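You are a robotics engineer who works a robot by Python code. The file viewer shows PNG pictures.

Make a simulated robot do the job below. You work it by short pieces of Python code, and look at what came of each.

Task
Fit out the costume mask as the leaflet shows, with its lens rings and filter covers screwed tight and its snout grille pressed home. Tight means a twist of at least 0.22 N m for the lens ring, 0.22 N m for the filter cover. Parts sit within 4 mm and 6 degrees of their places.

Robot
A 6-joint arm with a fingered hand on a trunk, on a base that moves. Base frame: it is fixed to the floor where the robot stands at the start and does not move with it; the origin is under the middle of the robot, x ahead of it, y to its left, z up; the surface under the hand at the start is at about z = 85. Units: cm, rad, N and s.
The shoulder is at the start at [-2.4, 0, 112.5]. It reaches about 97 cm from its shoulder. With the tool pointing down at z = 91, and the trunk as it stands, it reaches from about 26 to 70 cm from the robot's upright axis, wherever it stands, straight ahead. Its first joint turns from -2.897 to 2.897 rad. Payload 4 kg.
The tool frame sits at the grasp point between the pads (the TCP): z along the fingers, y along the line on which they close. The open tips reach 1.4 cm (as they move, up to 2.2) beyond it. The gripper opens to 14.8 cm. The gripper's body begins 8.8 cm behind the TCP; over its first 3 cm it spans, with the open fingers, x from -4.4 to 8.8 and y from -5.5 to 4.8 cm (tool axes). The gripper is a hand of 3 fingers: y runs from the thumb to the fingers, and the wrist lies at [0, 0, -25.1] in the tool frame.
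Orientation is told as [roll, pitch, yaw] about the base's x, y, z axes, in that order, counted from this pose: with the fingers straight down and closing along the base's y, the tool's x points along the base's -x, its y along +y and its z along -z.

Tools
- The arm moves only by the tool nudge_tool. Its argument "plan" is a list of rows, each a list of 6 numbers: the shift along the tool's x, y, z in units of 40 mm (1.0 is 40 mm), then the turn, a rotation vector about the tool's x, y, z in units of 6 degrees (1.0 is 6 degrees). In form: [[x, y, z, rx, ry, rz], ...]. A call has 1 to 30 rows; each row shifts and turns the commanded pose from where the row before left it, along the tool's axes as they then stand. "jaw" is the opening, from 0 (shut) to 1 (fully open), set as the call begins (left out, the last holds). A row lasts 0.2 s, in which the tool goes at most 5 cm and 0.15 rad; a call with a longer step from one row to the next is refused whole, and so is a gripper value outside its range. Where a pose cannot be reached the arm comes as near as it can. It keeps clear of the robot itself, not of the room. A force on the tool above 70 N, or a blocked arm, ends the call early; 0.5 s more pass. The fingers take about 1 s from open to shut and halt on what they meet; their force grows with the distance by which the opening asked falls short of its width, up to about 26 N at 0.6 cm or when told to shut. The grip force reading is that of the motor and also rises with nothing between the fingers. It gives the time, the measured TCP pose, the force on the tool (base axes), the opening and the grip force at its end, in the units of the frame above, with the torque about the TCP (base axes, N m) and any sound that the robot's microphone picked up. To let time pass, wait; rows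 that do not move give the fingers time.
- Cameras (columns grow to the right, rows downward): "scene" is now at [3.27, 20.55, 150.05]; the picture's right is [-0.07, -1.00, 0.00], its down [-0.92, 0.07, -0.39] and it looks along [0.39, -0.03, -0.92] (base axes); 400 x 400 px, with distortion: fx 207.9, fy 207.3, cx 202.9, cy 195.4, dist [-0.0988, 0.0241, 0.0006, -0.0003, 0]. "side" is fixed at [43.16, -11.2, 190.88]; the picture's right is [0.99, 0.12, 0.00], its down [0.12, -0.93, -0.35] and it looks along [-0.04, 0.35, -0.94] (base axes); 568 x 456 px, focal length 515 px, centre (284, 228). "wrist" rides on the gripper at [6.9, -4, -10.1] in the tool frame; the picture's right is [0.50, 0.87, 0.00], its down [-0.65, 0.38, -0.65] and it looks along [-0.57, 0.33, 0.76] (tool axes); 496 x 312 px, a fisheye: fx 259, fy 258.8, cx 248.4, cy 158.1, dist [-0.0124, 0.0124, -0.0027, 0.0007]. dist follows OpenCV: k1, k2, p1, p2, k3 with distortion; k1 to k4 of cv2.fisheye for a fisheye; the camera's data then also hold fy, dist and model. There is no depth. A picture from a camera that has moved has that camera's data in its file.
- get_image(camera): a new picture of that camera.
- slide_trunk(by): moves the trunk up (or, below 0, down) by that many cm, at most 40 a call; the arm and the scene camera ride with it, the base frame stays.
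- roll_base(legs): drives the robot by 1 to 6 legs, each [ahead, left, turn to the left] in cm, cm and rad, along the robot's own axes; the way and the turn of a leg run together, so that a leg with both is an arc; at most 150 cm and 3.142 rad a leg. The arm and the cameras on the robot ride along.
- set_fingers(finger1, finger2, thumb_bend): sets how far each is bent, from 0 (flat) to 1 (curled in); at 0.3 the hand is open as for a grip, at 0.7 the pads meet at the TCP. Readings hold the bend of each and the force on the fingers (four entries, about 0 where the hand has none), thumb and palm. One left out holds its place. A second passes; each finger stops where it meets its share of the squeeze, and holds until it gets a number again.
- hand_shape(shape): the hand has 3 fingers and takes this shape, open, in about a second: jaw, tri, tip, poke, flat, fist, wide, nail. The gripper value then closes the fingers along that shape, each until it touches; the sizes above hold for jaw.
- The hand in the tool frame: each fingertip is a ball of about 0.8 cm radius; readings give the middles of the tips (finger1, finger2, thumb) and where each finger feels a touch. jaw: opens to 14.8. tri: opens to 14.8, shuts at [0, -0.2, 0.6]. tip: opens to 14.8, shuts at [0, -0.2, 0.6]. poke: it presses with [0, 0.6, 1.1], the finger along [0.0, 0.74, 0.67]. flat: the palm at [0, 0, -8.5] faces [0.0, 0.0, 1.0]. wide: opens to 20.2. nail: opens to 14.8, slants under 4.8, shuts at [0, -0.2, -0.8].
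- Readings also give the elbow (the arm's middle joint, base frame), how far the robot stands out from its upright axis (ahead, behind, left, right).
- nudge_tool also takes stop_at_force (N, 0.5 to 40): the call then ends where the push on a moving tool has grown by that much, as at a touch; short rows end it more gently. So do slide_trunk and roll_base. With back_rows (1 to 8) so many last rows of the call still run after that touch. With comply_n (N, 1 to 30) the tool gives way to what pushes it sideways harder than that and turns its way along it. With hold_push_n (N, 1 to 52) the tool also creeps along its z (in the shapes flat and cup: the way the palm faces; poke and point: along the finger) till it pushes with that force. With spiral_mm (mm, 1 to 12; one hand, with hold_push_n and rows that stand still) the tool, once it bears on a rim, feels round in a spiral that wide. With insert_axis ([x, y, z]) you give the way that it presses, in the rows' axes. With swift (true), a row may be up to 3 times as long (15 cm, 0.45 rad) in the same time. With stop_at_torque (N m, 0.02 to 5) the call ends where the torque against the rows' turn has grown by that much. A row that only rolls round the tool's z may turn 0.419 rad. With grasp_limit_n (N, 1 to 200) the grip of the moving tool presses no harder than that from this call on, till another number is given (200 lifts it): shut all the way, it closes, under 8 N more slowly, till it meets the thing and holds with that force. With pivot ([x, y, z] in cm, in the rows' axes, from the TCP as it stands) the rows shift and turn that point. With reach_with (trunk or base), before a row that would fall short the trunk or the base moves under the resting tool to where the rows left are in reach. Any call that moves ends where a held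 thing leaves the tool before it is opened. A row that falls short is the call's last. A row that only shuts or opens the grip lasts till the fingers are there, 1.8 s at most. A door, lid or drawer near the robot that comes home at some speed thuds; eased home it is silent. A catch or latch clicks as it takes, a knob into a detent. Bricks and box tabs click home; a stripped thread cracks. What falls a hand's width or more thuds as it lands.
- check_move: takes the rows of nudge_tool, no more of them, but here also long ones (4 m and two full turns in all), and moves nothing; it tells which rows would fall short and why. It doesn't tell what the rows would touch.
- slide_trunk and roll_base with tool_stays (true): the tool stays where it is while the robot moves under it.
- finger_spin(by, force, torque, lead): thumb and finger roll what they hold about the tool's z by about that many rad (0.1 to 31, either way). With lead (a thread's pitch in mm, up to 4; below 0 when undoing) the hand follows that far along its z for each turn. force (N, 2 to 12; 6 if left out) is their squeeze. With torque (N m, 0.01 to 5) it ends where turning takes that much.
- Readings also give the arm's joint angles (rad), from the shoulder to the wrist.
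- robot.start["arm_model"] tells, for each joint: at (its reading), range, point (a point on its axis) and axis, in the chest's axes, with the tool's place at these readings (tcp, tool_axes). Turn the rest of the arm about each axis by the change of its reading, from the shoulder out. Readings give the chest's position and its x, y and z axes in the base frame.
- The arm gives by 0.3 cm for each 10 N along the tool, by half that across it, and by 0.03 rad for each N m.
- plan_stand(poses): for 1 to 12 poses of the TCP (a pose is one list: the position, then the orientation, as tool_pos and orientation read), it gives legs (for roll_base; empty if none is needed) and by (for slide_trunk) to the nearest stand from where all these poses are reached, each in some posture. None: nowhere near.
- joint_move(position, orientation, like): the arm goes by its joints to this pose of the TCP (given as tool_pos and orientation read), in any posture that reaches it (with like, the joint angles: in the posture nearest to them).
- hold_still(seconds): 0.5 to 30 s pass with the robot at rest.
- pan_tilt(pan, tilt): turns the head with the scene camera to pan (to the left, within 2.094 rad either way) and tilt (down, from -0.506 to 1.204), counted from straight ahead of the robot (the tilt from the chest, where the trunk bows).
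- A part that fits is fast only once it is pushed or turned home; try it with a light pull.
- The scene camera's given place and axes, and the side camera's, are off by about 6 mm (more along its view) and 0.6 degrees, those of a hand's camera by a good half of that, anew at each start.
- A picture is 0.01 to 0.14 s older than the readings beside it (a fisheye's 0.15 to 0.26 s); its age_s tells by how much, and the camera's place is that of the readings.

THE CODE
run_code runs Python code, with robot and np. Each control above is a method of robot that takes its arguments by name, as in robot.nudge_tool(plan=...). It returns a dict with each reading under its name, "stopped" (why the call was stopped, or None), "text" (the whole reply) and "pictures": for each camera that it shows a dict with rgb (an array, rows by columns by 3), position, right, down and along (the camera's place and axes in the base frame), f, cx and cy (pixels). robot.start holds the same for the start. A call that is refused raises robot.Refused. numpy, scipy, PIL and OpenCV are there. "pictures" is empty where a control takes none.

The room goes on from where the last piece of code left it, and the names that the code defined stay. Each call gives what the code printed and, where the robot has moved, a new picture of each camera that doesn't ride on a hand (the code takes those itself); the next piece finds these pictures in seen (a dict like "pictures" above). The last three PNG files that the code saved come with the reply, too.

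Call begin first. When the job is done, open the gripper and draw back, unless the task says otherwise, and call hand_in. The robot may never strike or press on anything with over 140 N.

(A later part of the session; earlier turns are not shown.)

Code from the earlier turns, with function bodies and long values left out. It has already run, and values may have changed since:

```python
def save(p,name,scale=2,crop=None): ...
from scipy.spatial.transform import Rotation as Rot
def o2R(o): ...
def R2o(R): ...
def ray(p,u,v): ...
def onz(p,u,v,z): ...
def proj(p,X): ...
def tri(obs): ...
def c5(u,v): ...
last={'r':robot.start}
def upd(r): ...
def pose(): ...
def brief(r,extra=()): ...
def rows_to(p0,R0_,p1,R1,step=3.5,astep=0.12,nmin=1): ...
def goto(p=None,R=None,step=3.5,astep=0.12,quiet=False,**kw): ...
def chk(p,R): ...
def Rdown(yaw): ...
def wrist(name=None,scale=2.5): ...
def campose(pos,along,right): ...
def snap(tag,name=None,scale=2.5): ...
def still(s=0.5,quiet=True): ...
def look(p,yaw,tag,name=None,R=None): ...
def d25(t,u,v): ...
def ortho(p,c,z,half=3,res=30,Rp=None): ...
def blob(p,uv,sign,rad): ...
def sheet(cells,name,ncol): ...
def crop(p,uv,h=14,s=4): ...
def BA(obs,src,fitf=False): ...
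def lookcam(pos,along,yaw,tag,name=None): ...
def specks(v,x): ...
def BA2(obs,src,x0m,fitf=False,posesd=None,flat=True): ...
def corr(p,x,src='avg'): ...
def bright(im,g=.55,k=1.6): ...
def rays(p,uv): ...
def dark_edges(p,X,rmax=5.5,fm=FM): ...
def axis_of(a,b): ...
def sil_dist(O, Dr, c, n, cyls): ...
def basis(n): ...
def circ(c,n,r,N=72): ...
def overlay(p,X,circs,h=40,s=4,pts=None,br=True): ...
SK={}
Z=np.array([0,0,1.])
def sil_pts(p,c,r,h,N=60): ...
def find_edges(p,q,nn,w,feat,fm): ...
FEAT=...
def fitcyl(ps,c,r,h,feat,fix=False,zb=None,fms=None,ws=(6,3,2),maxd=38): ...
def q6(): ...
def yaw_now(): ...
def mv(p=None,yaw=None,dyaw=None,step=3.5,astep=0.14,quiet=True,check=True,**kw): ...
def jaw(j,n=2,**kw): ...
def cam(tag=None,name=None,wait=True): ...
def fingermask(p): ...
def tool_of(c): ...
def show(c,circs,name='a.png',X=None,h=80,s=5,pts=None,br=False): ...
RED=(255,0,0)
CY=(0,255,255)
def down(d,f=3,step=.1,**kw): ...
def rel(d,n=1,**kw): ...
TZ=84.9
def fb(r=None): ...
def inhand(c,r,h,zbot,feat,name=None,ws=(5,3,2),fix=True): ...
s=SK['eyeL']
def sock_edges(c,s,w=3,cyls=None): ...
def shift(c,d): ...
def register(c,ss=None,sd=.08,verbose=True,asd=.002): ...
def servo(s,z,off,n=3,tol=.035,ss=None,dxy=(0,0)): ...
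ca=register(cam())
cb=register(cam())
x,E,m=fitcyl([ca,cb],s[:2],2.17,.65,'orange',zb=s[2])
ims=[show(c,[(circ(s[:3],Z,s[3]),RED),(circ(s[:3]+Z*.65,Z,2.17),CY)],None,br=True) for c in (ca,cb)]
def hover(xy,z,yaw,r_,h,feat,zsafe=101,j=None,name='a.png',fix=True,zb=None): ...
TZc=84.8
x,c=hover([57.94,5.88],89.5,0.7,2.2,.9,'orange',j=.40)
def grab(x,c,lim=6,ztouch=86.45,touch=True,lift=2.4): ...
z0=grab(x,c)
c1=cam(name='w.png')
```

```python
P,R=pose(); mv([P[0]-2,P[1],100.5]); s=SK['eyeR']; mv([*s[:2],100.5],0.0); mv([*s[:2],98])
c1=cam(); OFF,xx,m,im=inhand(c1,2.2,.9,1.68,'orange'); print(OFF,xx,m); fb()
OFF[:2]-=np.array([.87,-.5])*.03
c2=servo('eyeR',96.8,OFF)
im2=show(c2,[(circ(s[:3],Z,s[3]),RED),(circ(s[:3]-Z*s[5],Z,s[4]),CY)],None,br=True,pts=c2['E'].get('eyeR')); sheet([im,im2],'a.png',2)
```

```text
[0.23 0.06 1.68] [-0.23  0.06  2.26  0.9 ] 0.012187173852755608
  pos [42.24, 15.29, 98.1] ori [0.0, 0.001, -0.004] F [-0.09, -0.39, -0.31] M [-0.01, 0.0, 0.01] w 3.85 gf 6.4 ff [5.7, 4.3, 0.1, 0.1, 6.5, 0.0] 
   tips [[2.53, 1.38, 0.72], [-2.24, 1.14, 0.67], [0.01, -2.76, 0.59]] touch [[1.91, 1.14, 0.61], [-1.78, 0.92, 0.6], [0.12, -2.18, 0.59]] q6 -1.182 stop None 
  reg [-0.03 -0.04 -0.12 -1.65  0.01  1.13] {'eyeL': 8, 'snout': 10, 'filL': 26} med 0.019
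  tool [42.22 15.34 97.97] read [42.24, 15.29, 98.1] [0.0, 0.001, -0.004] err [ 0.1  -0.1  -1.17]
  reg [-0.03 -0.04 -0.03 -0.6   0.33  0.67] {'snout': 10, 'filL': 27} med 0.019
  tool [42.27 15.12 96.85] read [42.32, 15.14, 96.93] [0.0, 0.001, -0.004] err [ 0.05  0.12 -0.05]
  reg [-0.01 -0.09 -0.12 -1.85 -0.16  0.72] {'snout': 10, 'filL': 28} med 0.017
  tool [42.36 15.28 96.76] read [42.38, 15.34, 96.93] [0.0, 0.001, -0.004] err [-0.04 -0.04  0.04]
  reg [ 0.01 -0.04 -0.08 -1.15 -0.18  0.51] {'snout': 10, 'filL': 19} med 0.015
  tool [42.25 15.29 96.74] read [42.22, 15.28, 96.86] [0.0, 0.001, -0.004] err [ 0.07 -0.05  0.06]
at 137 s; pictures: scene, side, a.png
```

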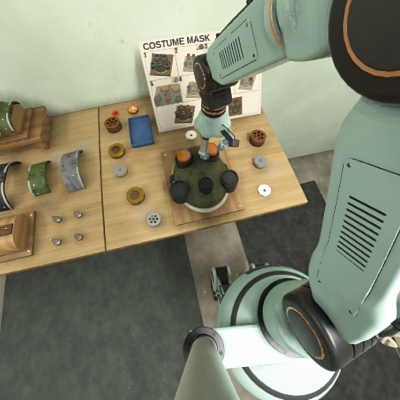

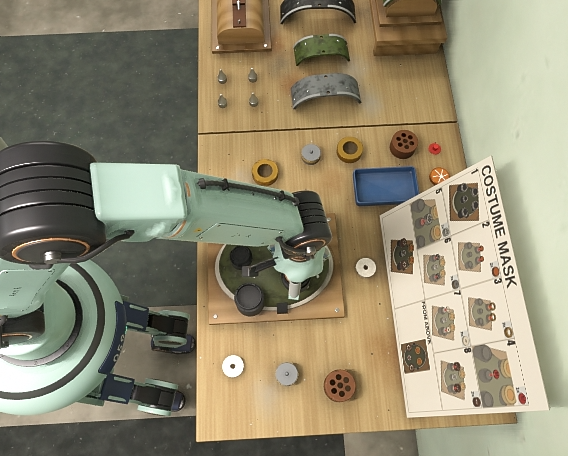

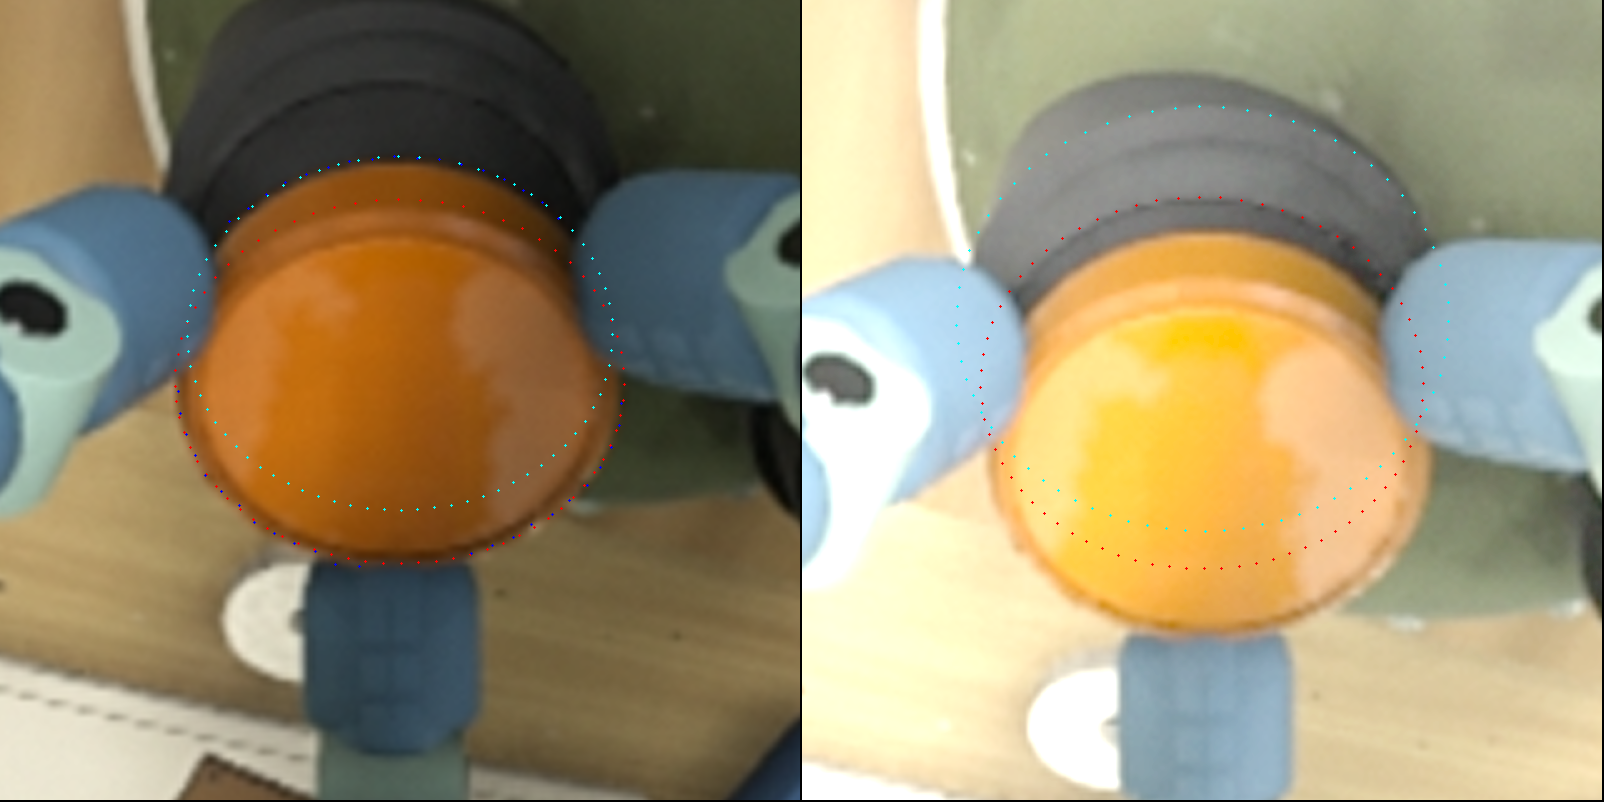

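```python
FEAT['orange']=lambda g:g[...,0]-g[...,1]
print(inhand(c2,2.2,.9,1.68,'orange',None)[:3])
rel([.1,-.035,-.25],2)
c=register(cam()); P,R=tool_of(c); print(P)
im1=show(c,[(circ(s[:3],Z,s[3]),RED)],None,br=True)
r=down(1.0,2.0,.05); fb()
c=register(cam()); P,R=tool_of(c); print(P,'lens bottom',P[2]-1.68-s[2]); fb()
im2=show(c,[(circ(s[:3],Z,s[3]),RED)],None,br=True); sheet([im1,im2],'a.png',2)
```

```text
(array([0.17, 0.09, 1.68]), array([-0.17,  0.09,  2.24,  0.9 ]), np.float64(0.011878887062560333))
  reg [ 0.01 -0.04 -0.1  -1.49 -0.25  0.63] {'snout': 9, 'filL': 21} med 0.013
[42.34 15.28 96.54]
  pos [42.28, 15.43, 96.11] ori [0.0, 0.001, -0.004] F [0.3, 0.2, 0.3] M [0.03, 0.05, 0.01] w 3.91 gf 5.8 ff [6.8, 4.1, 0.0, 0.1, 6.4, 0.0] 
   tips [[2.53, 1.38, 0.72], [-2.17, 1.32, 0.58], [0.01, -2.76, 0.59]] touch [[1.99, 1.1, 0.69], [-1.73, 0.95, 0.6], [0.07, -2.21, 0.54]] q6 -1.183 stop stopped in row 12: the force on the tool changed by as much as was asked; the commanded pose now lies on the row's line, as far along as the tool got 
  reg [ 0.09 -0.03 -0.09 -1.31 -0.98 -0.12] {'snout': 8, 'filL': 18} med 0.022
[42.42 15.32 96.06] lens bottom -0.19167350849934905
  pos [42.27, 15.32, 96.17] ori [0.0, 0.001, -0.004] F [-0.19, 0.35, 0.43] M [0.0, -0.03, -0.03] w 3.93 gf 6.1 ff [6.2, 4.1, 0.1, 0.1, 6.3, 0.0] 
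   tips [[2.53, 1.38, 0.72], [-2.17, 1.32, 0.58], [0.01, -2.76, 0.59]] touch [[2.06, 1.13, 0.63], [-1.7, 0.97, 0.58], [0.06, -2.18, 0.6]] q6 -1.182 stop None
at 142 s; pictures: scene, side, a.png
```

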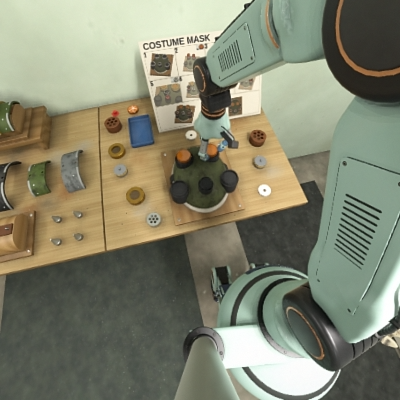

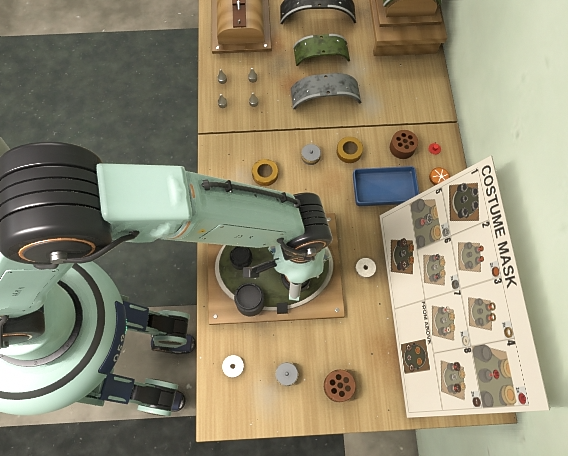

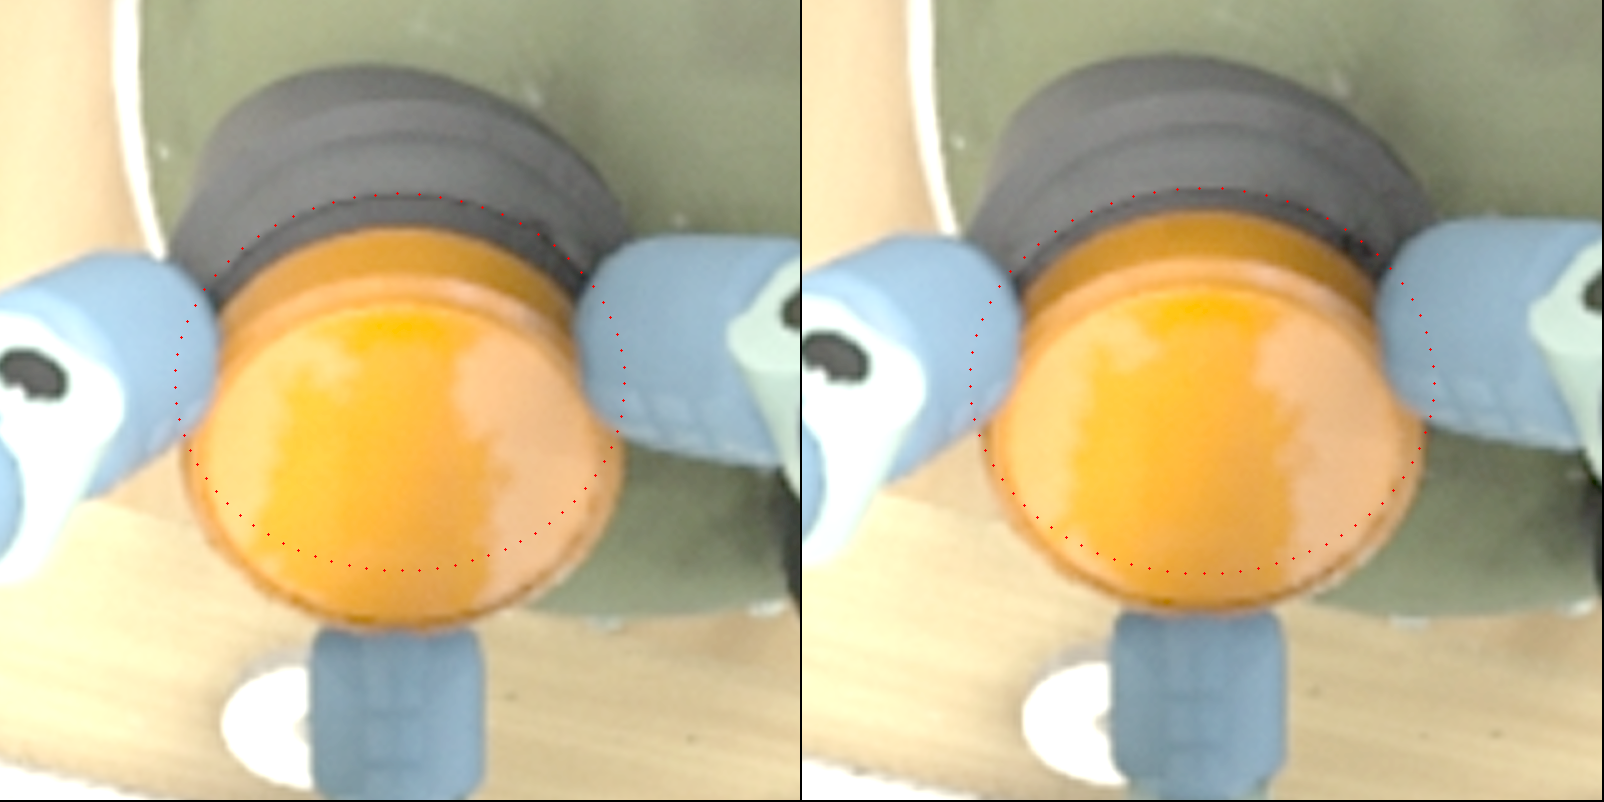

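```python
r=down(.4,3.0,.04); fb()
c=register(cam()); P,R=tool_of(c); print(P,'lens bottom',P[2]-1.68-s[2]); fb()
im1=show(c,[(circ(s[:3],Z,s[3]),RED)],None,br=True)
r=jaw(.36,4); fb()
c=register(cam()); im2=show(c,[(circ(s[:3],Z,s[3]),RED),(circ(s[:3]+Z*.65,Z,2.17),CY)],None,br=True)
rel([0,0,4],4)
ca=register(cam())
mv(None,-1.6); cb=register(cam())
ims=[show(c,[(circ(s[:3],Z,s[3]),RED),(circ(s[:3]+Z*.65,Z,2.17),CY)],None,br=True) for c in (ca,cb)]; sheet([im1,im2]+ims,'a.png',2)
```

```text
pos [42.32, 15.32, 96.15] ori [0.002, 0.003, -0.004] F [-0.3, 1.2, 0.0] M [0.03, 0.02, 0.01] w 3.93 gf 6.1 ff [7.3, 4.1, 0.0, 0.1, 6.3, 0.0] 
   tips [[2.53, 1.38, 0.72], [-2.17, 1.32, 0.58], [0.01, -2.76, 0.59]] touch [[2.04, 1.22, 0.74], [-1.72, 0.95, 0.65], [0.12, -2.17, 0.56]] q6 -1.183 stop stopped in row 6: the force on the tool changed by as much as was asked; the commanded pose now lies on the row's line, as far along as the tool got 
  reg [ 0.   -0.03 -0.05 -0.84 -0.08  0.46] {'snout': 8, 'filL': 11} med 0.018
[42.42 15.29 96.06] lens bottom -0.19188436245021023
  pos [42.32, 15.32, 96.15] ori [0.0, 0.003, -0.004] F [-0.08, -0.12, 0.75] M [0.05, 0.05, -0.01] w 3.93 gf 5.5 ff [7.1, 4.2, 0.1, 0.1, 6.3, 0.1] 
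   tips [[2.53, 1.38, 0.72], [-2.17, 1.32, 0.58], [0.01, -2.76, 0.59]] touch [[2.08, 1.25, 0.64], [-1.76, 1.0, 0.64], [0.08, -2.12, 0.58]] q6 -1.183 stop None 
  pos [42.41, 15.22, 95.99] ori [0.0, 0.001, -0.004] F [-0.26, -0.04, 0.18] M [0.0, 0.01, 0.01] w 5.31 gf 0.0 ff [0.0, 0.1, 0.0, 0.1, 0.0, 0.0] 
   tips [[2.99, 1.74, 0.53], [-2.98, 1.74, 0.63], [-0.09, -3.53, 0.51]] touch None q6 -1.182 stop None 
  reg [-0.02  0.01 -0.01 -0.24  0.31  0.68] {'snout': 8, 'filL': 14} med 0.014
  reg [-0.02 -0.07 -0.04 -1.15  0.03  0.24] {'eyeR': 12, 'filL': 35} med 0.017
  reg [-0.05  0.   -0.04  0.22  0.23 -0.28] {'eyeR': 13, 'snout': 21, 'filR': 23} med 0.015
at 151 s; pictures: scene, side, a.png
```

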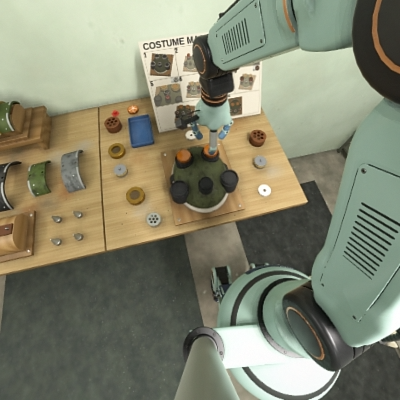

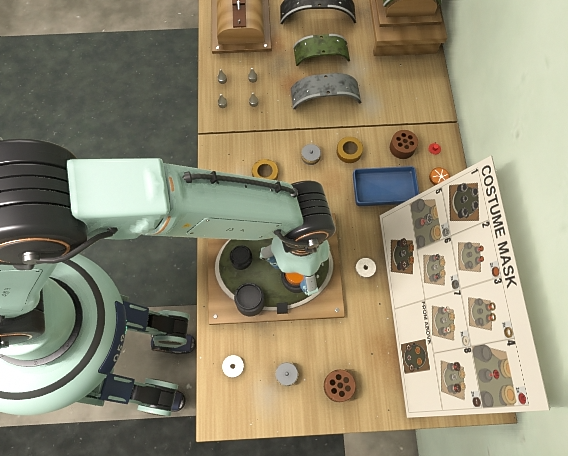

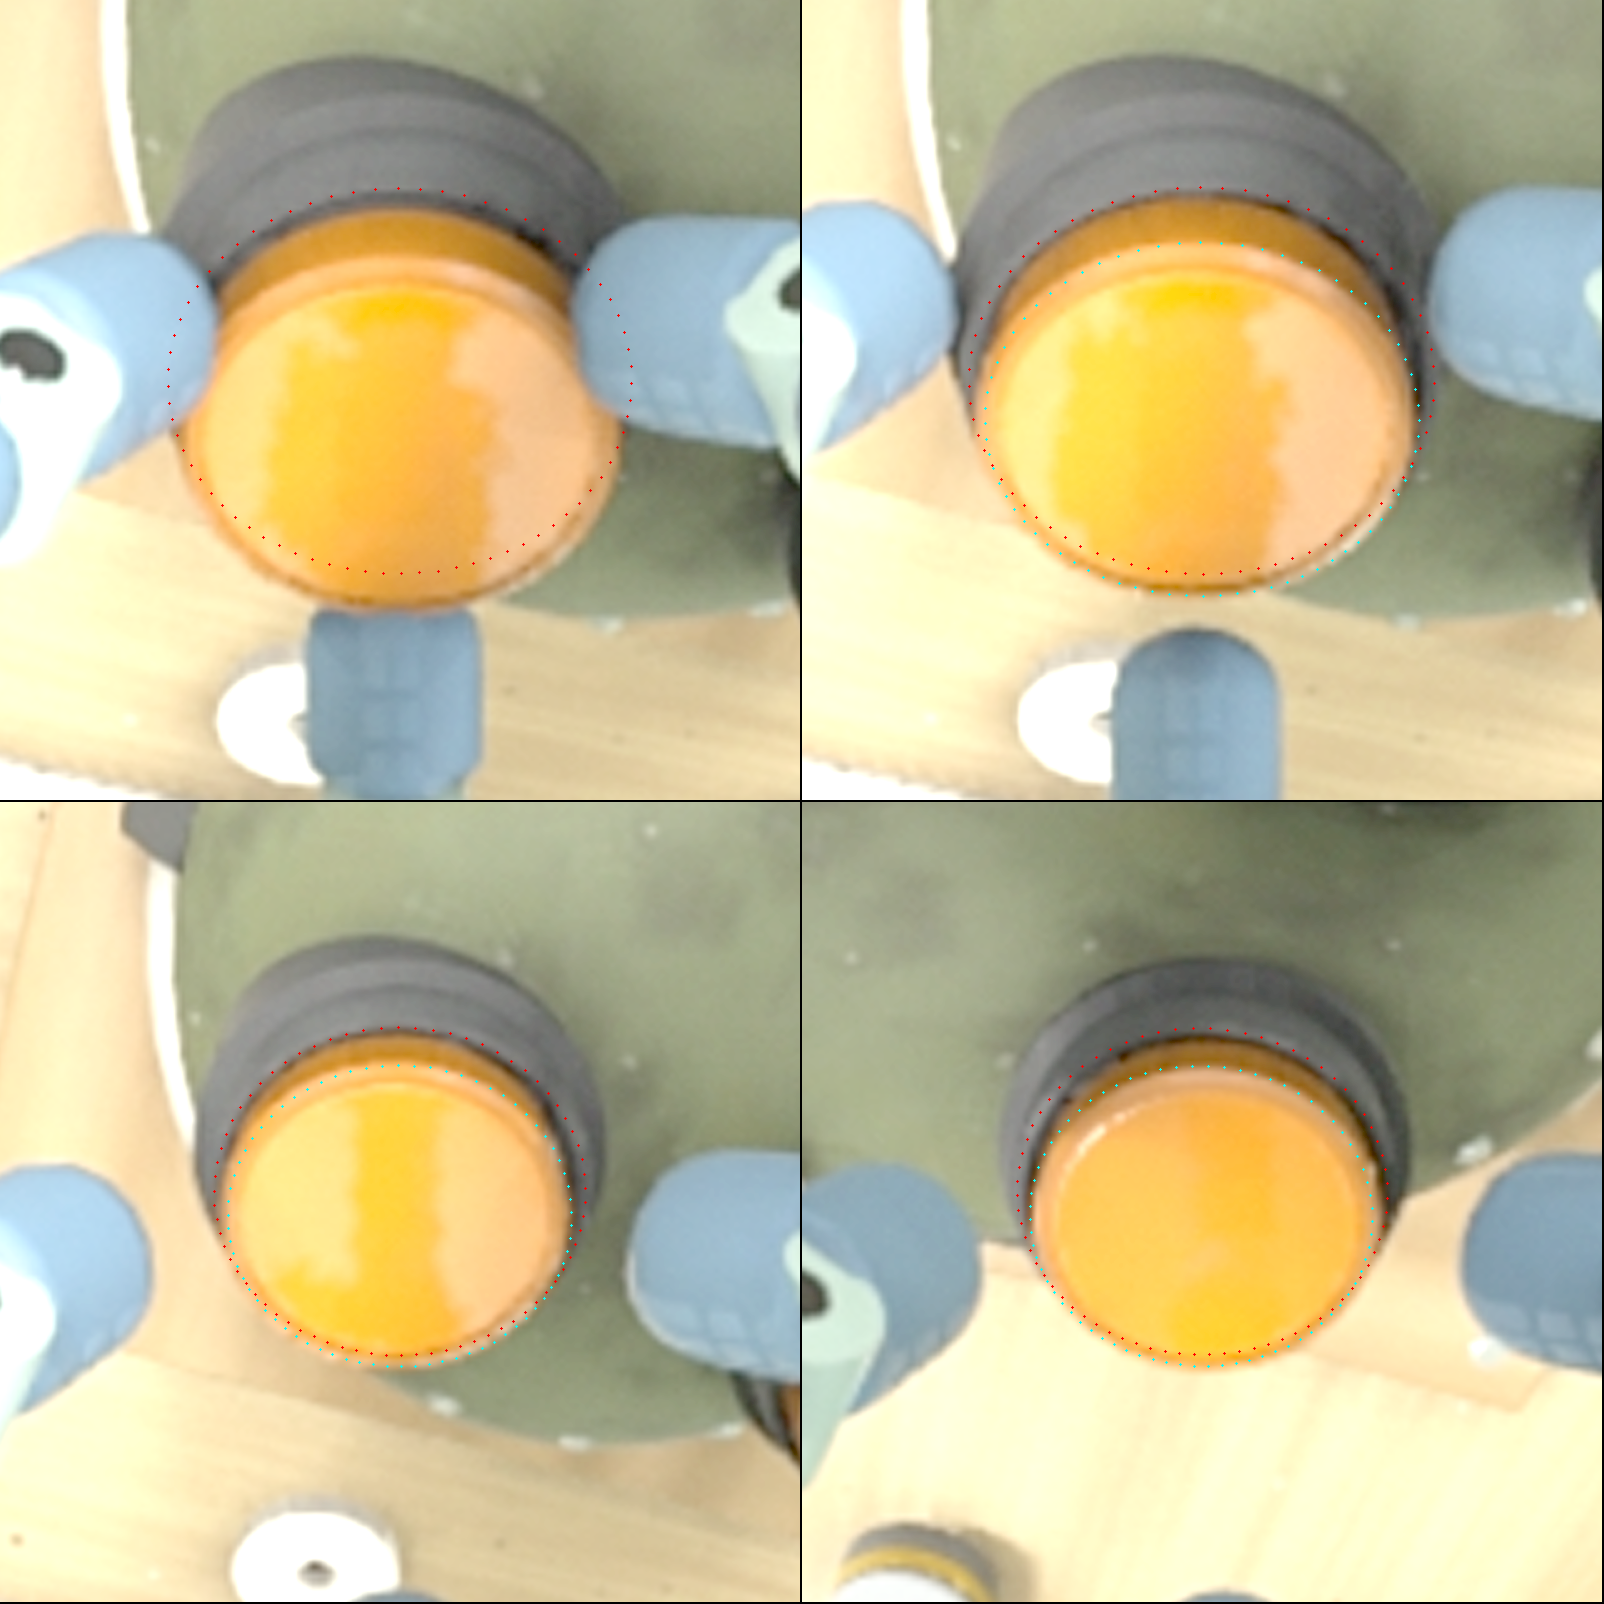

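```python
x,c=hover([32.17,40.41],90,0.0,2.95,1.8,'brass',j=.52); print(last['r']['width'],q6())
x2,E,m=fitcyl([c],x[:2],2.95,1.8,'brass',zb=TZc); print(x2)
```

```text
fit [32.19 40.51  2.97  1.8 ] 0.014 59 tool [32.07 40.51 89.93] [32.07, 40.44, 89.99]
7.64 -0.595
[32.22 40.52  2.99  1.73]
at 156 s; pictures: scene, side, a.png
```

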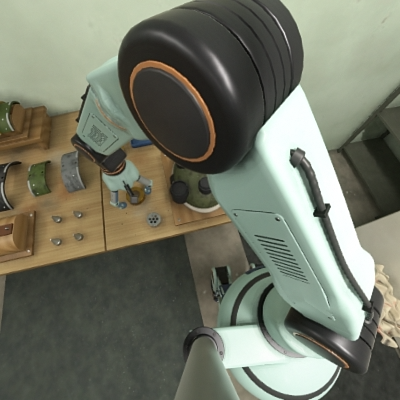

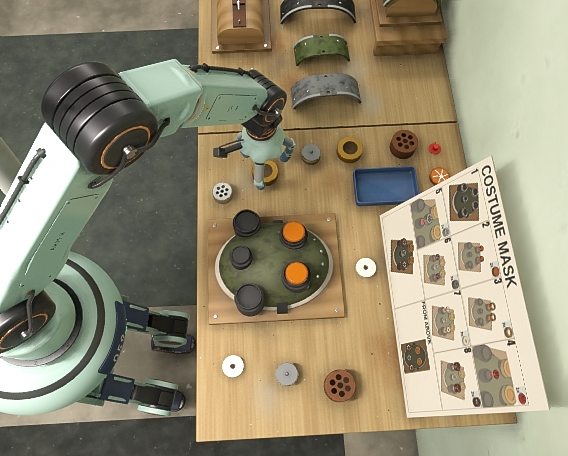

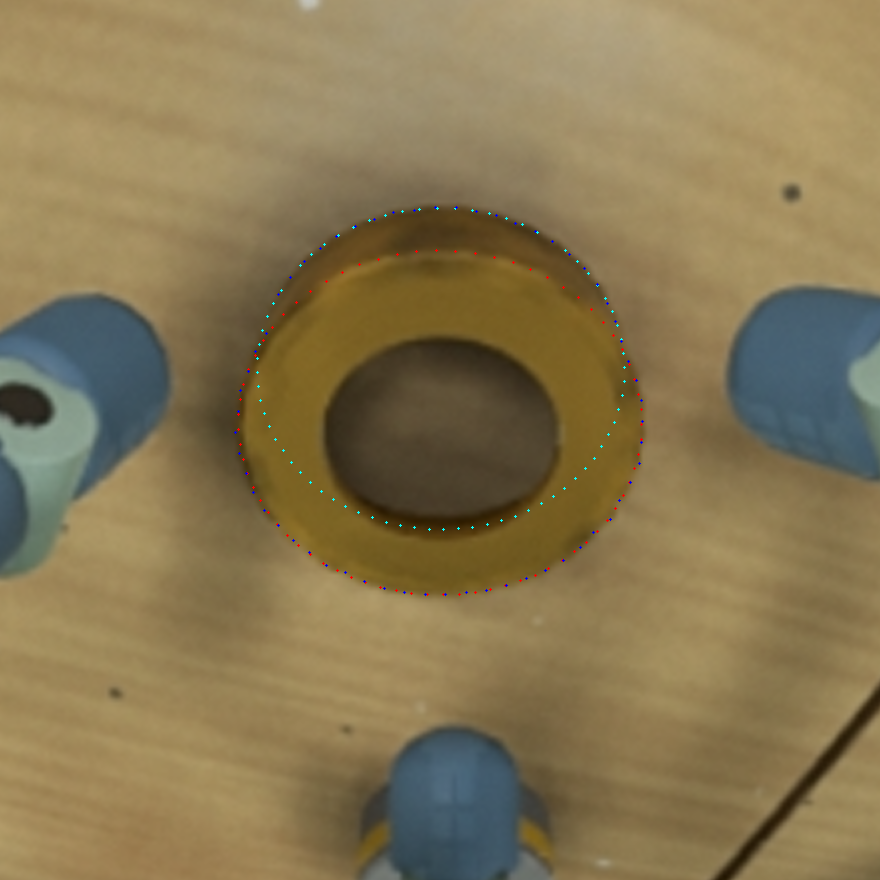

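```python
def level(d=(0,0,0),n=2,gain=1.0,R=None):
    P,Rm=pose(); R=Rm if R is None else R
    rv=Rot.from_matrix(R.T@Rdown(R2o(R)[2])).as_rotvec()*gain
    row=[float(a) for a in [*(R.T@np.array(d,float)/n/4),*(rv/n/np.radians(6))]]
    return upd(robot.nudge_tool(plan=[row]*n))
def fine(tgt,n=3,tol=.07):
    for i in range(n+1):
        c=cam(); P,R=tool_of(c); P[2]=(P[2]+.1+last['r']['tool_pos'][2])/2; e=np.array(tgt)-P; o=R2o(R)
        print('  fine',P,o.round(4)*[1000,1000,1],'err',e)
        if i==n or (np.linalg.norm(e)<tol and np.hypot(o[0],o[1])<.006): return c
        level(e,max(2,int(np.linalg.norm(e))+1),1.0 if np.hypot(o[0],o[1])>.004 else 0,R)
fine([32.2,40.5,86.72]); z0=last['r']['tool_pos'][2]
jaw(0,4,grasp_limit_n=10); fb()
rel([0,0,2.4],4); fb()
c1=cam(name='w.png'); print(inhand(c1,2.97,1.8,z0-TZ,'brass','a.png')[:3],z0)
```

```text
fine [32.07 40.52 90.01] [ 6.8  1.9 -0. ] err [ 0.13 -0.02 -3.29]
  fine [32.08 40.42 86.71] [-1.1  3.  -0. ] err [0.12 0.08 0.01]
  fine [32.27 40.54 86.78] [-0.9  4.2 -0. ] err [-0.07 -0.04 -0.06]
  fine [32.26 40.59 86.83] [-1.7 -6.3 -0. ] err [-0.06 -0.09 -0.11]
  pos [32.28, 40.63, 86.79] ori [-0.002, -0.006, -0.003] F [-0.02, 0.06, 0.28] M [0.01, -0.01, 0.0] w 5.36 gf 10.4 ff [9.1, 9.1, 0.0, 0.1, 9.3, 0.1] 
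   tips [[3.01, 1.72, 0.62], [-2.96, 1.71, 0.64], [-0.06, -3.47, 0.61]] touch [[2.44, 1.39, 0.59], [-2.5, 1.49, 0.58], [0.0, -2.86, 0.64]] q6 -0.569 stop None 
  pos [32.13, 40.57, 89.18] ori [-0.003, -0.007, -0.002] F [-0.3, 0.8, -1.3] M [0.02, -0.01, 0.03] w 5.34 gf 9.9 ff [9.0, 8.7, 0.0, 0.0, 9.0, 0.0] 
   tips [[3.01, 1.72, 0.62], [-2.96, 1.71, 0.64], [-0.06, -3.47, 0.61]] touch [[2.55, 1.42, 0.64], [-2.57, 1.48, 0.59], [0.03, -2.87, 0.58]] q6 -0.576 stop None 
(array([-0.01,  0.06,  1.91]), array([0.01, 0.06, 2.98, 1.8 ]), np.float64(0.010329765661878472)) 86.81
at 164 s; pictures: scene, side, w.png, a.png
```

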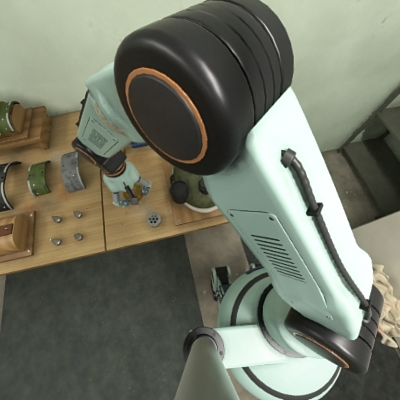

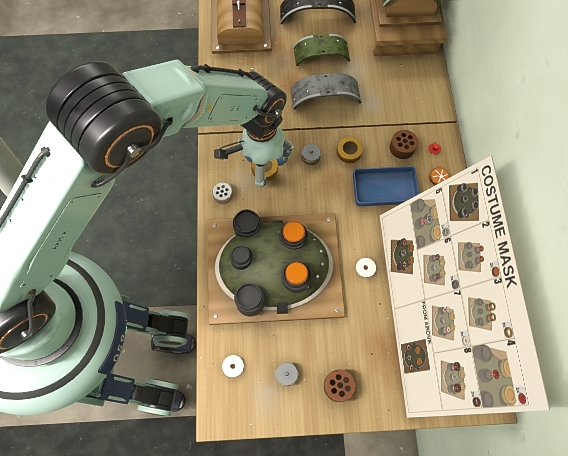

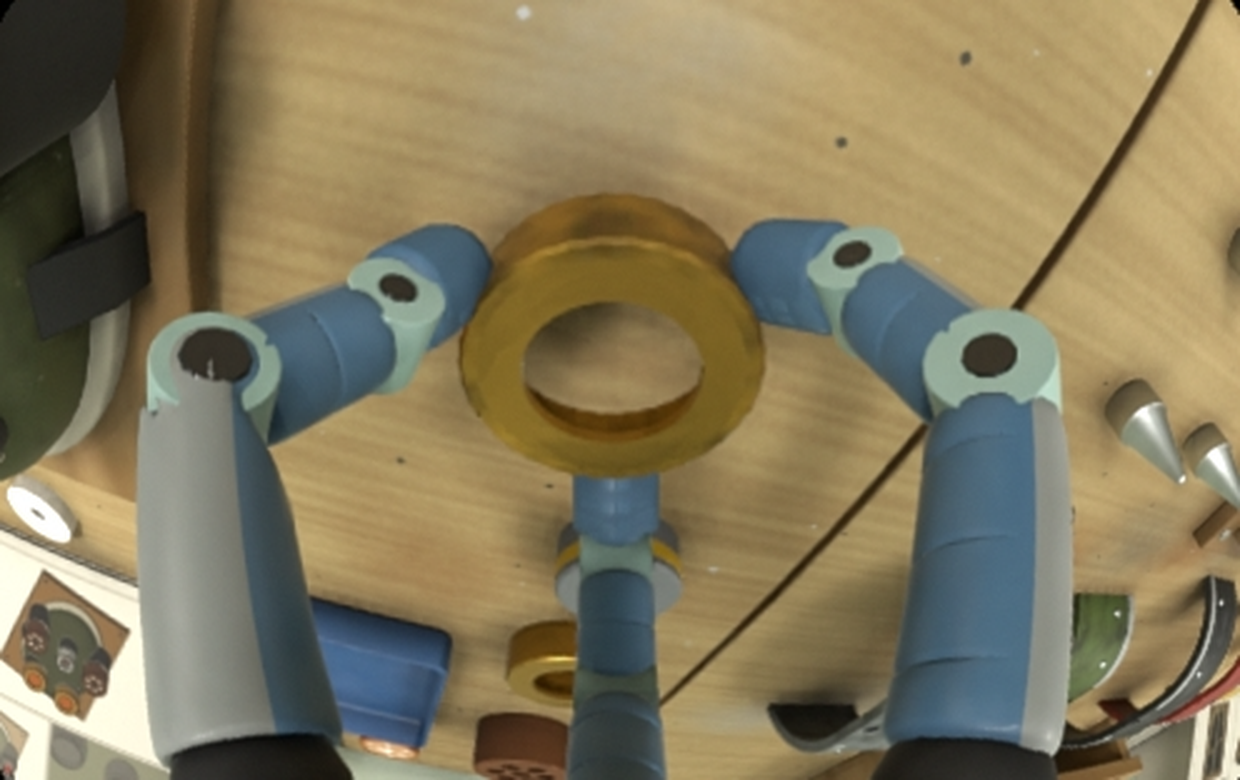

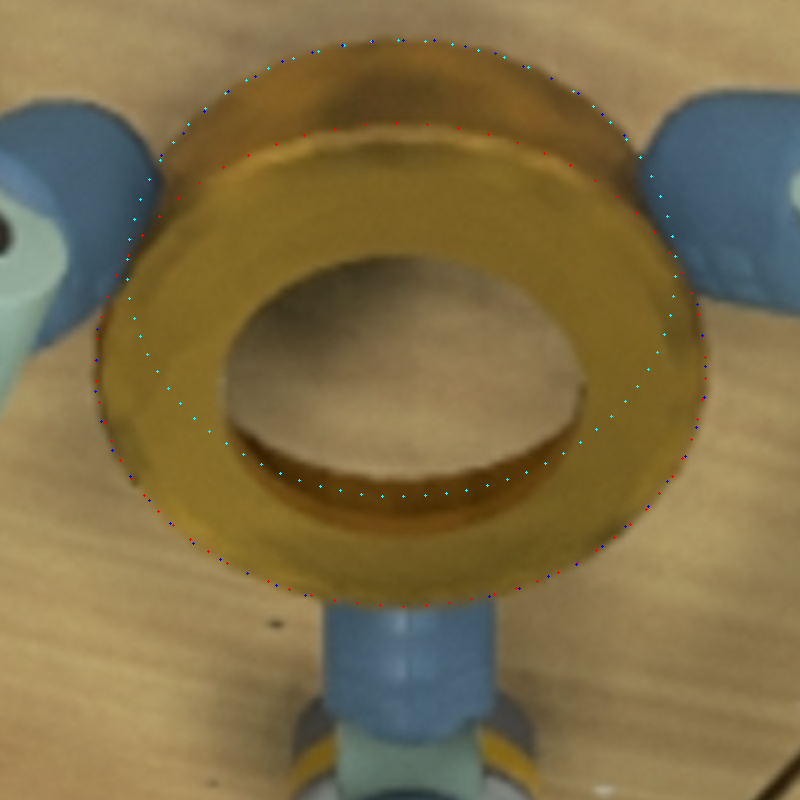

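```python
OFF=np.array([0,0.04,1.91]); s=SK['eyeL']
P,R=pose(); mv([P[0],P[1],101]); mv([*s[:2],101],1.72); mv([*s[:2],98.5]); print(q6())
c2=servo('eyeL',97.7,OFF,tol=.05); save(c2,'w.png',2.5)
show(c2,[(circ(s[:3],Z,s[3]),RED),(circ(s[:3]-Z*s[5],Z,s[4]),CY),(circ(s[:3]+Z*.65,Z,2.17),(0,255,0))],'a.png',br=True);
```

```text
-2.71
  reg [ 0.02  0.04 -0.1  -0.41 -1.21 -0.9 ] {'filL': 29, 'filR': 20} med 0.021
  tool [40.46 23.76 98.51] read [40.34, 23.65, 98.64] [-0.005, 0.0, 1.723] err [ 0.12 -0.16 -0.81]
  reg [-0.06  0.08  0.01  0.81  0.67 -0.78] {'filL': 19, 'filR': 12} med 0.026
  tool [40.53 23.48 97.54] read [40.52, 23.41, 97.42] [-0.005, 0.0, 1.723] err [0.06 0.12 0.16]
  reg [-0.    0.08 -0.04  0.13 -0.4  -1.35] {'filL': 21, 'filR': 13} med 0.025
  tool [40.63 23.59 97.74] read [40.65, 23.48, 97.82] [-0.005, 0.0, 1.723] err [-0.04  0.01 -0.04]
at 172 s; pictures: scene, side, w.png, a.png
```

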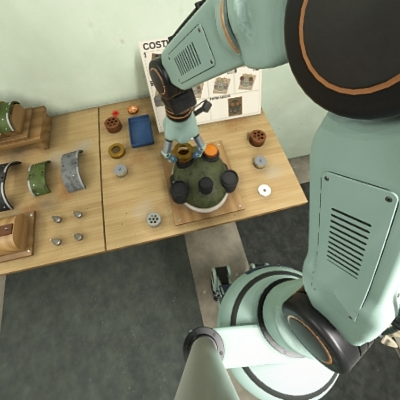

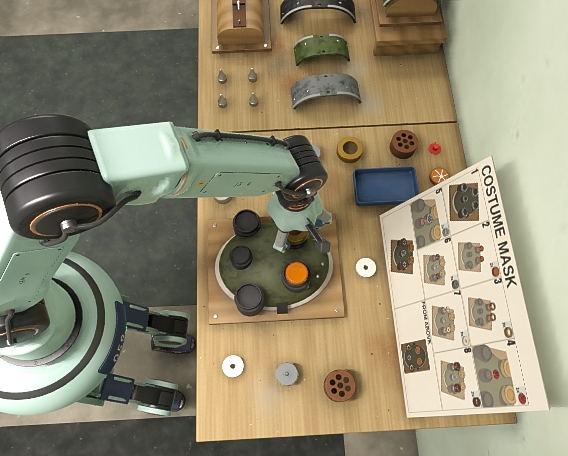

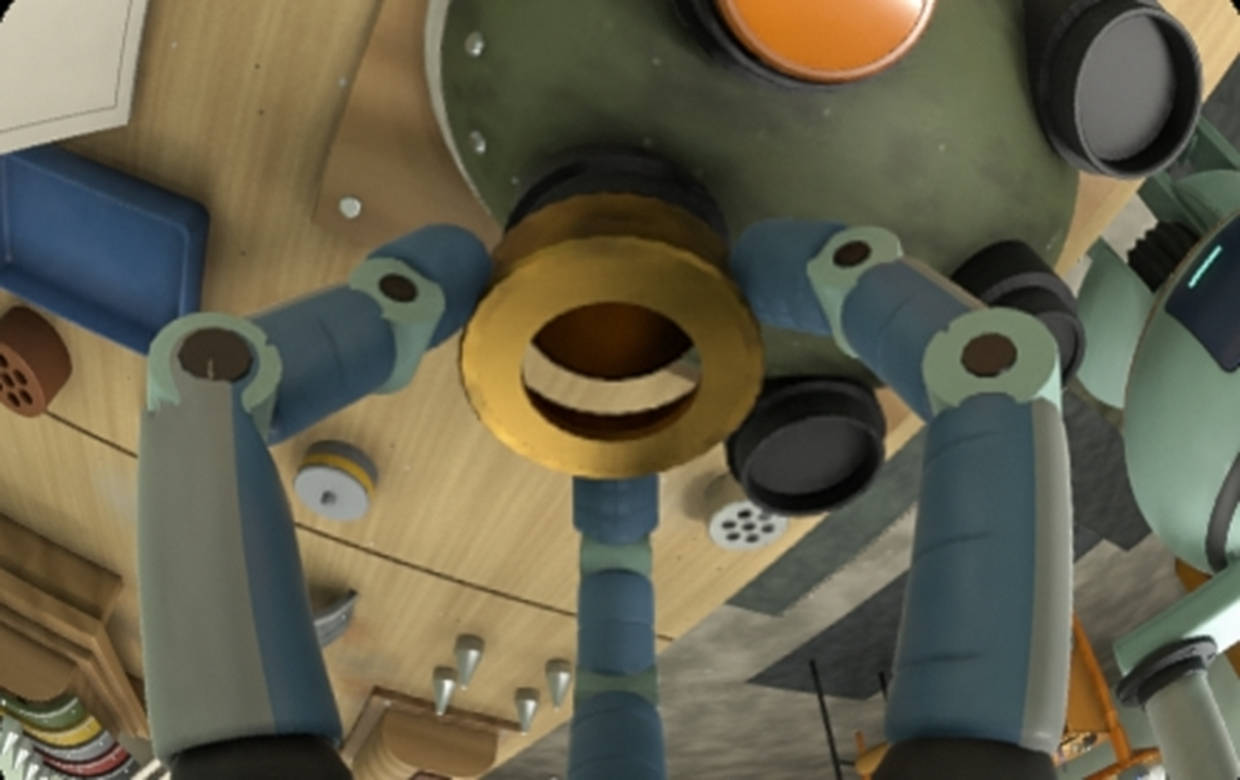

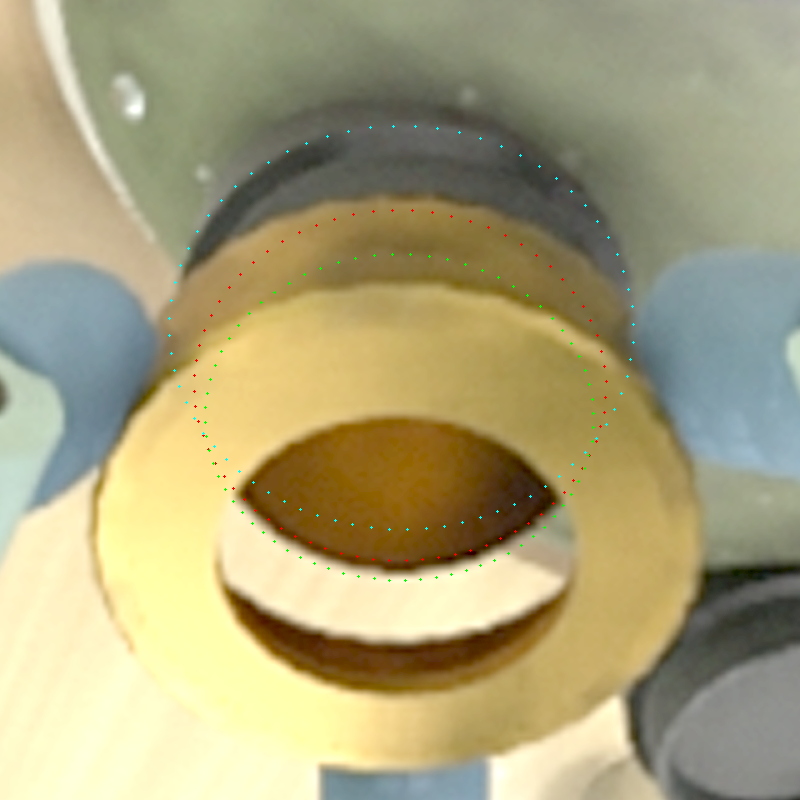

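```python
r=down(2.4,3.0,.06); fb()
c=register(cam()); P,R=tool_of(c); print(P,'ring bottom vs rim',P[2]-1.91-s[2]); fb()
show(c,[(circ(s[:3],Z,s[3]),RED),(circ(s[:3]-Z*s[5],Z,s[4]),CY),(circ(s[:3]+Z*.65,Z,2.17),(0,255,0))],'a.png',br=True);
```

```text
pos [40.57, 23.52, 96.16] ori [-0.005, 0.0, 1.723] F [-0.7, 0.1, 1.4] M [0.07, -0.02, -0.02] w 5.28 gf 10.2 ff [9.5, 9.7, 0.1, 0.0, 9.3, 0.0] 
   tips [[2.91, 1.7, 0.7], [-2.99, 1.7, 0.65], [-0.06, -3.47, 0.61]] touch [[2.52, 1.4, 0.6], [-2.43, 1.43, 0.61], [-0.05, -2.91, 0.56]] q6 -2.71 stop stopped in row 6: the force on the tool changed by as much as was asked; the commanded pose now lies on the row's line, as far along as the tool got 
  reg [ 0.04  0.02 -0.04 -0.06 -0.74 -0.35] {'filL': 13} med 0.024
[40.63 23.55 96.01] ring bottom vs rim -0.5550085352578407
  pos [40.57, 23.52, 96.17] ori [-0.005, 0.0, 1.723] F [-0.17, -0.02, 1.0] M [0.03, 0.02, -0.04] w 5.28 gf 9.5 ff [9.4, 9.7, 0.1, 0.0, 9.3, 0.0] 
   tips [[2.91, 1.7, 0.7], [-2.99, 1.7, 0.65], [-0.06, -3.47, 0.61]] touch [[2.53, 1.4, 0.57], [-2.52, 1.4, 0.54], [-0.04, -2.95, 0.6]] q6 -2.71 stop None
at 181 s; pictures: scene, side, a.png
```

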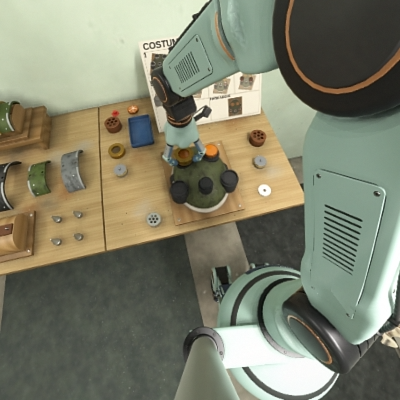

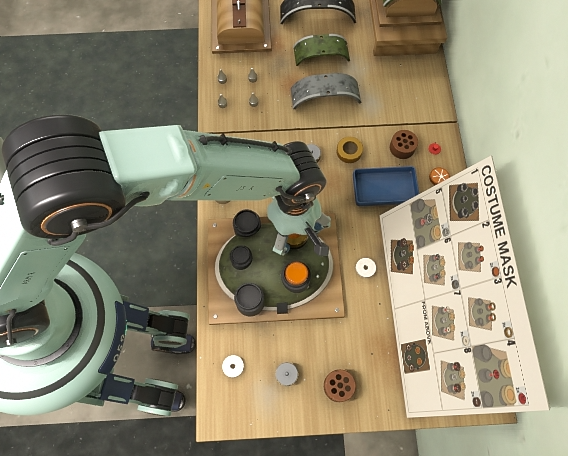

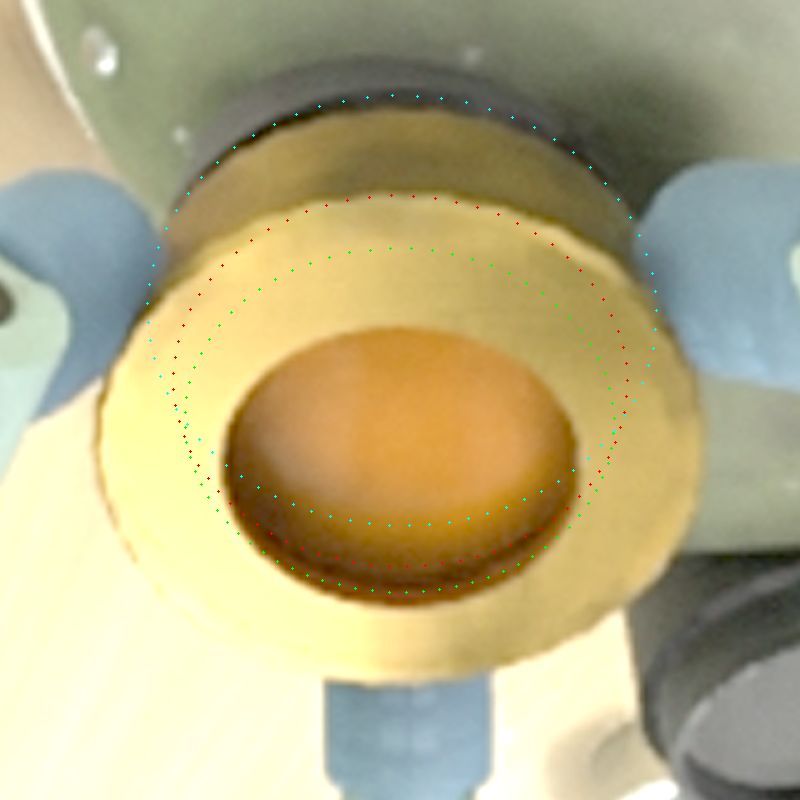

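```python
def turn(a,rate=.1,tq=.15,push=4,**kw):
    n=int(np.ceil(abs(a)/rate)); row=[0,0,0,0,0,float(a/n/np.radians(6))]
    if push: kw['hold_push_n']=push
    if tq: kw['stop_at_torque']=tq
    r=upd(robot.nudge_tool(plan=[row]*n,**kw))
    ex={k:r[k] for k in r if k not in robot.start and k not in('touch','mean force',"joints allow a turn about the tool's z of")}
    print('q6 %.3f'%q6(),'pos',r['tool_pos'],'ori',r['orientation'],'F',r['force'],'M',r['moment'],'ff',r['finger forces'],'stop',r['stopped'],ex)
    return r
for i in range(4):
    r=turn(.6,.08)
    if r['stopped']: break
print(r['text'])
```

```text
q6 -2.110 pos [40.57, 23.56, 96.12] ori [-0.007, -0.001, 1.125] F [-0.4, 1.0, 2.8] M [0.02, 0.01, 0.05] ff [10.0, 9.5, 0.0, 0.0, 9.6, 0.1] stop None {}
q6 -1.510 pos [40.63, 23.49, 96.01] ori [-0.005, -0.003, 0.52] F [-0.1, 2.5, 2.6] M [-0.01, -0.03, 0.0] ff [9.6, 11.0, 0.0, 0.1, 8.8, 0.0] stop None {}
q6 -0.906 pos [40.63, 23.5, 95.98] ori [-0.002, -0.004, -0.075] F [0.7, 3.5, 2.3] M [0.05, 0.0, 0.03] ff [10.2, 10.6, 0.0, 0.0, 8.5, 0.0] stop None {}
q6 -0.309 pos [40.63, 23.51, 95.92] ori [-0.002, -0.005, -0.678] F [0.3, 3.0, 3.4] M [0.03, 0.01, 0.02] ff [10.8, 9.7, 0.0, 0.0, 8.8, 0.0] stop None {}
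time_s: 188.7
tool_pos: [40.63, 23.51, 95.92]
orientation: [-0.002, -0.005, -0.678]
force: [0.3, 3.0, 3.4]
moment: [0.03, 0.01, 0.02]
width: 5.3
grip_force: 10.0
shape: tri
bend: [0.56, 0.56, 0.55]
finger forces: [10.8, 9.7, 0.0, 0.0, 8.8, 0.0]
fingertips: [[2.95, 1.7, 0.64], [-2.89, 1.73, 0.63], [-0.04, -3.5, 0.59]]
touch: [[2.54, 1.37, 0.61], [-2.5, 1.45, 0.53], [-0.02, -2.96, 0.57]]
joint angles: [-0.518, 0.412, 0.0, 1.836, -0.099, 0.78, -0.309]
elbow: [18.02, 8.99, 142.87]
joints allow a turn about the tool's z of: [3.316, -2.618]
trunk travel left (down, up): [-27.5, 4.2]
robot x, y, heading: [-0.1, -0.01, 0.003]
stands out: [47.8, 27.8, 33.9, 26.0]
chest position: [-5.48, 0.03, 112.87]
chest axes: [[0.9912, 0.0, -0.1321], [0.0, 1.0, -0.0001], [0.1321, 0.0001, 0.9912]]
head pan, tilt: [-0.073, 1.169]
at 189 s; pictures: scene, side
```

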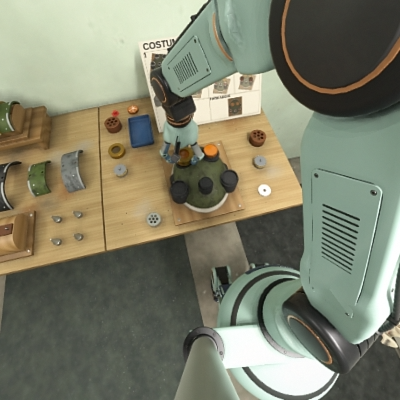

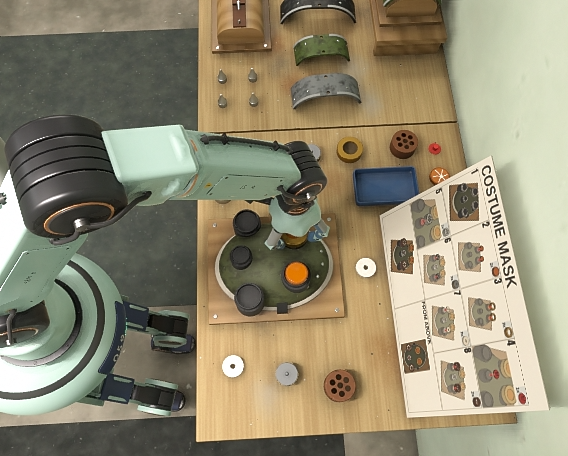

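```python
for i in range(6):
    if q6()>2.4: break
    r=turn(.5,.05,tq=.15)
    if r['stopped'] or r['moment'][2]>.15: break
r=still(.6); fb()
```

```text
q6 0.183 pos [40.65, 23.52, 95.87] ori [-0.005, -0.002, -1.172] F [-0.6, 0.2, 3.4] M [-0.02, 0.02, 0.04] ff [9.5, 10.0, 0.1, 0.0, 10.0, 0.0] stop None {}
q6 0.688 pos [40.51, 23.52, 95.86] ori [0.0, -0.002, -1.675] F [0.6, -0.5, 3.8] M [0.03, 0.04, 0.05] ff [10.2, 9.8, 0.0, 0.1, 9.5, 0.0] stop None {}
q6 1.183 pos [40.51, 23.51, 95.83] ori [0.0, -0.001, -2.177] F [1.2, 0.6, 3.1] M [0.02, 0.01, 0.02] ff [10.1, 9.9, 0.0, 0.1, 9.4, 0.0] stop None {}
q6 1.688 pos [40.5, 23.52, 95.81] ori [0.004, 0.001, -2.674] F [1.0, 0.5, 3.4] M [0.02, 0.01, 0.04] ff [9.1, 9.2, 0.0, 0.1, 9.2, 0.1] stop None {}
q6 2.183 pos [40.71, 23.53, 95.87] ori [-0.002, 0.001, 3.105] F [0.5, -0.1, 2.6] M [0.02, 0.01, 0.01] ff [9.0, 9.2, 0.0, 0.0, 9.4, 0.0] stop None {}
q6 2.679 pos [40.7, 23.52, 95.84] ori [-0.003, -0.001, 2.61] F [1.2, 0.9, 3.7] M [-0.02, -0.02, 0.04] ff [9.0, 9.3, 0.0, 0.0, 9.7, 0.0] stop None {}
  pos [40.7, 23.52, 95.84] ori [-0.003, -0.001, 2.608] F [0.74, 0.4, 3.71] M [-0.02, -0.02, 0.06] w 5.3 gf 10.3 ff [9.0, 9.2, 0.0, 0.1, 9.6, 0.1] 
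   tips [[2.95, 1.7, 0.64], [-2.97, 1.68, 0.63], [0.02, -3.39, 0.61]] touch [[2.55, 1.46, 0.6], [-2.47, 1.5, 0.63], [0.02, -2.83, 0.58]] q6 2.681 stop None
at 204 s; pictures: scene, side
```

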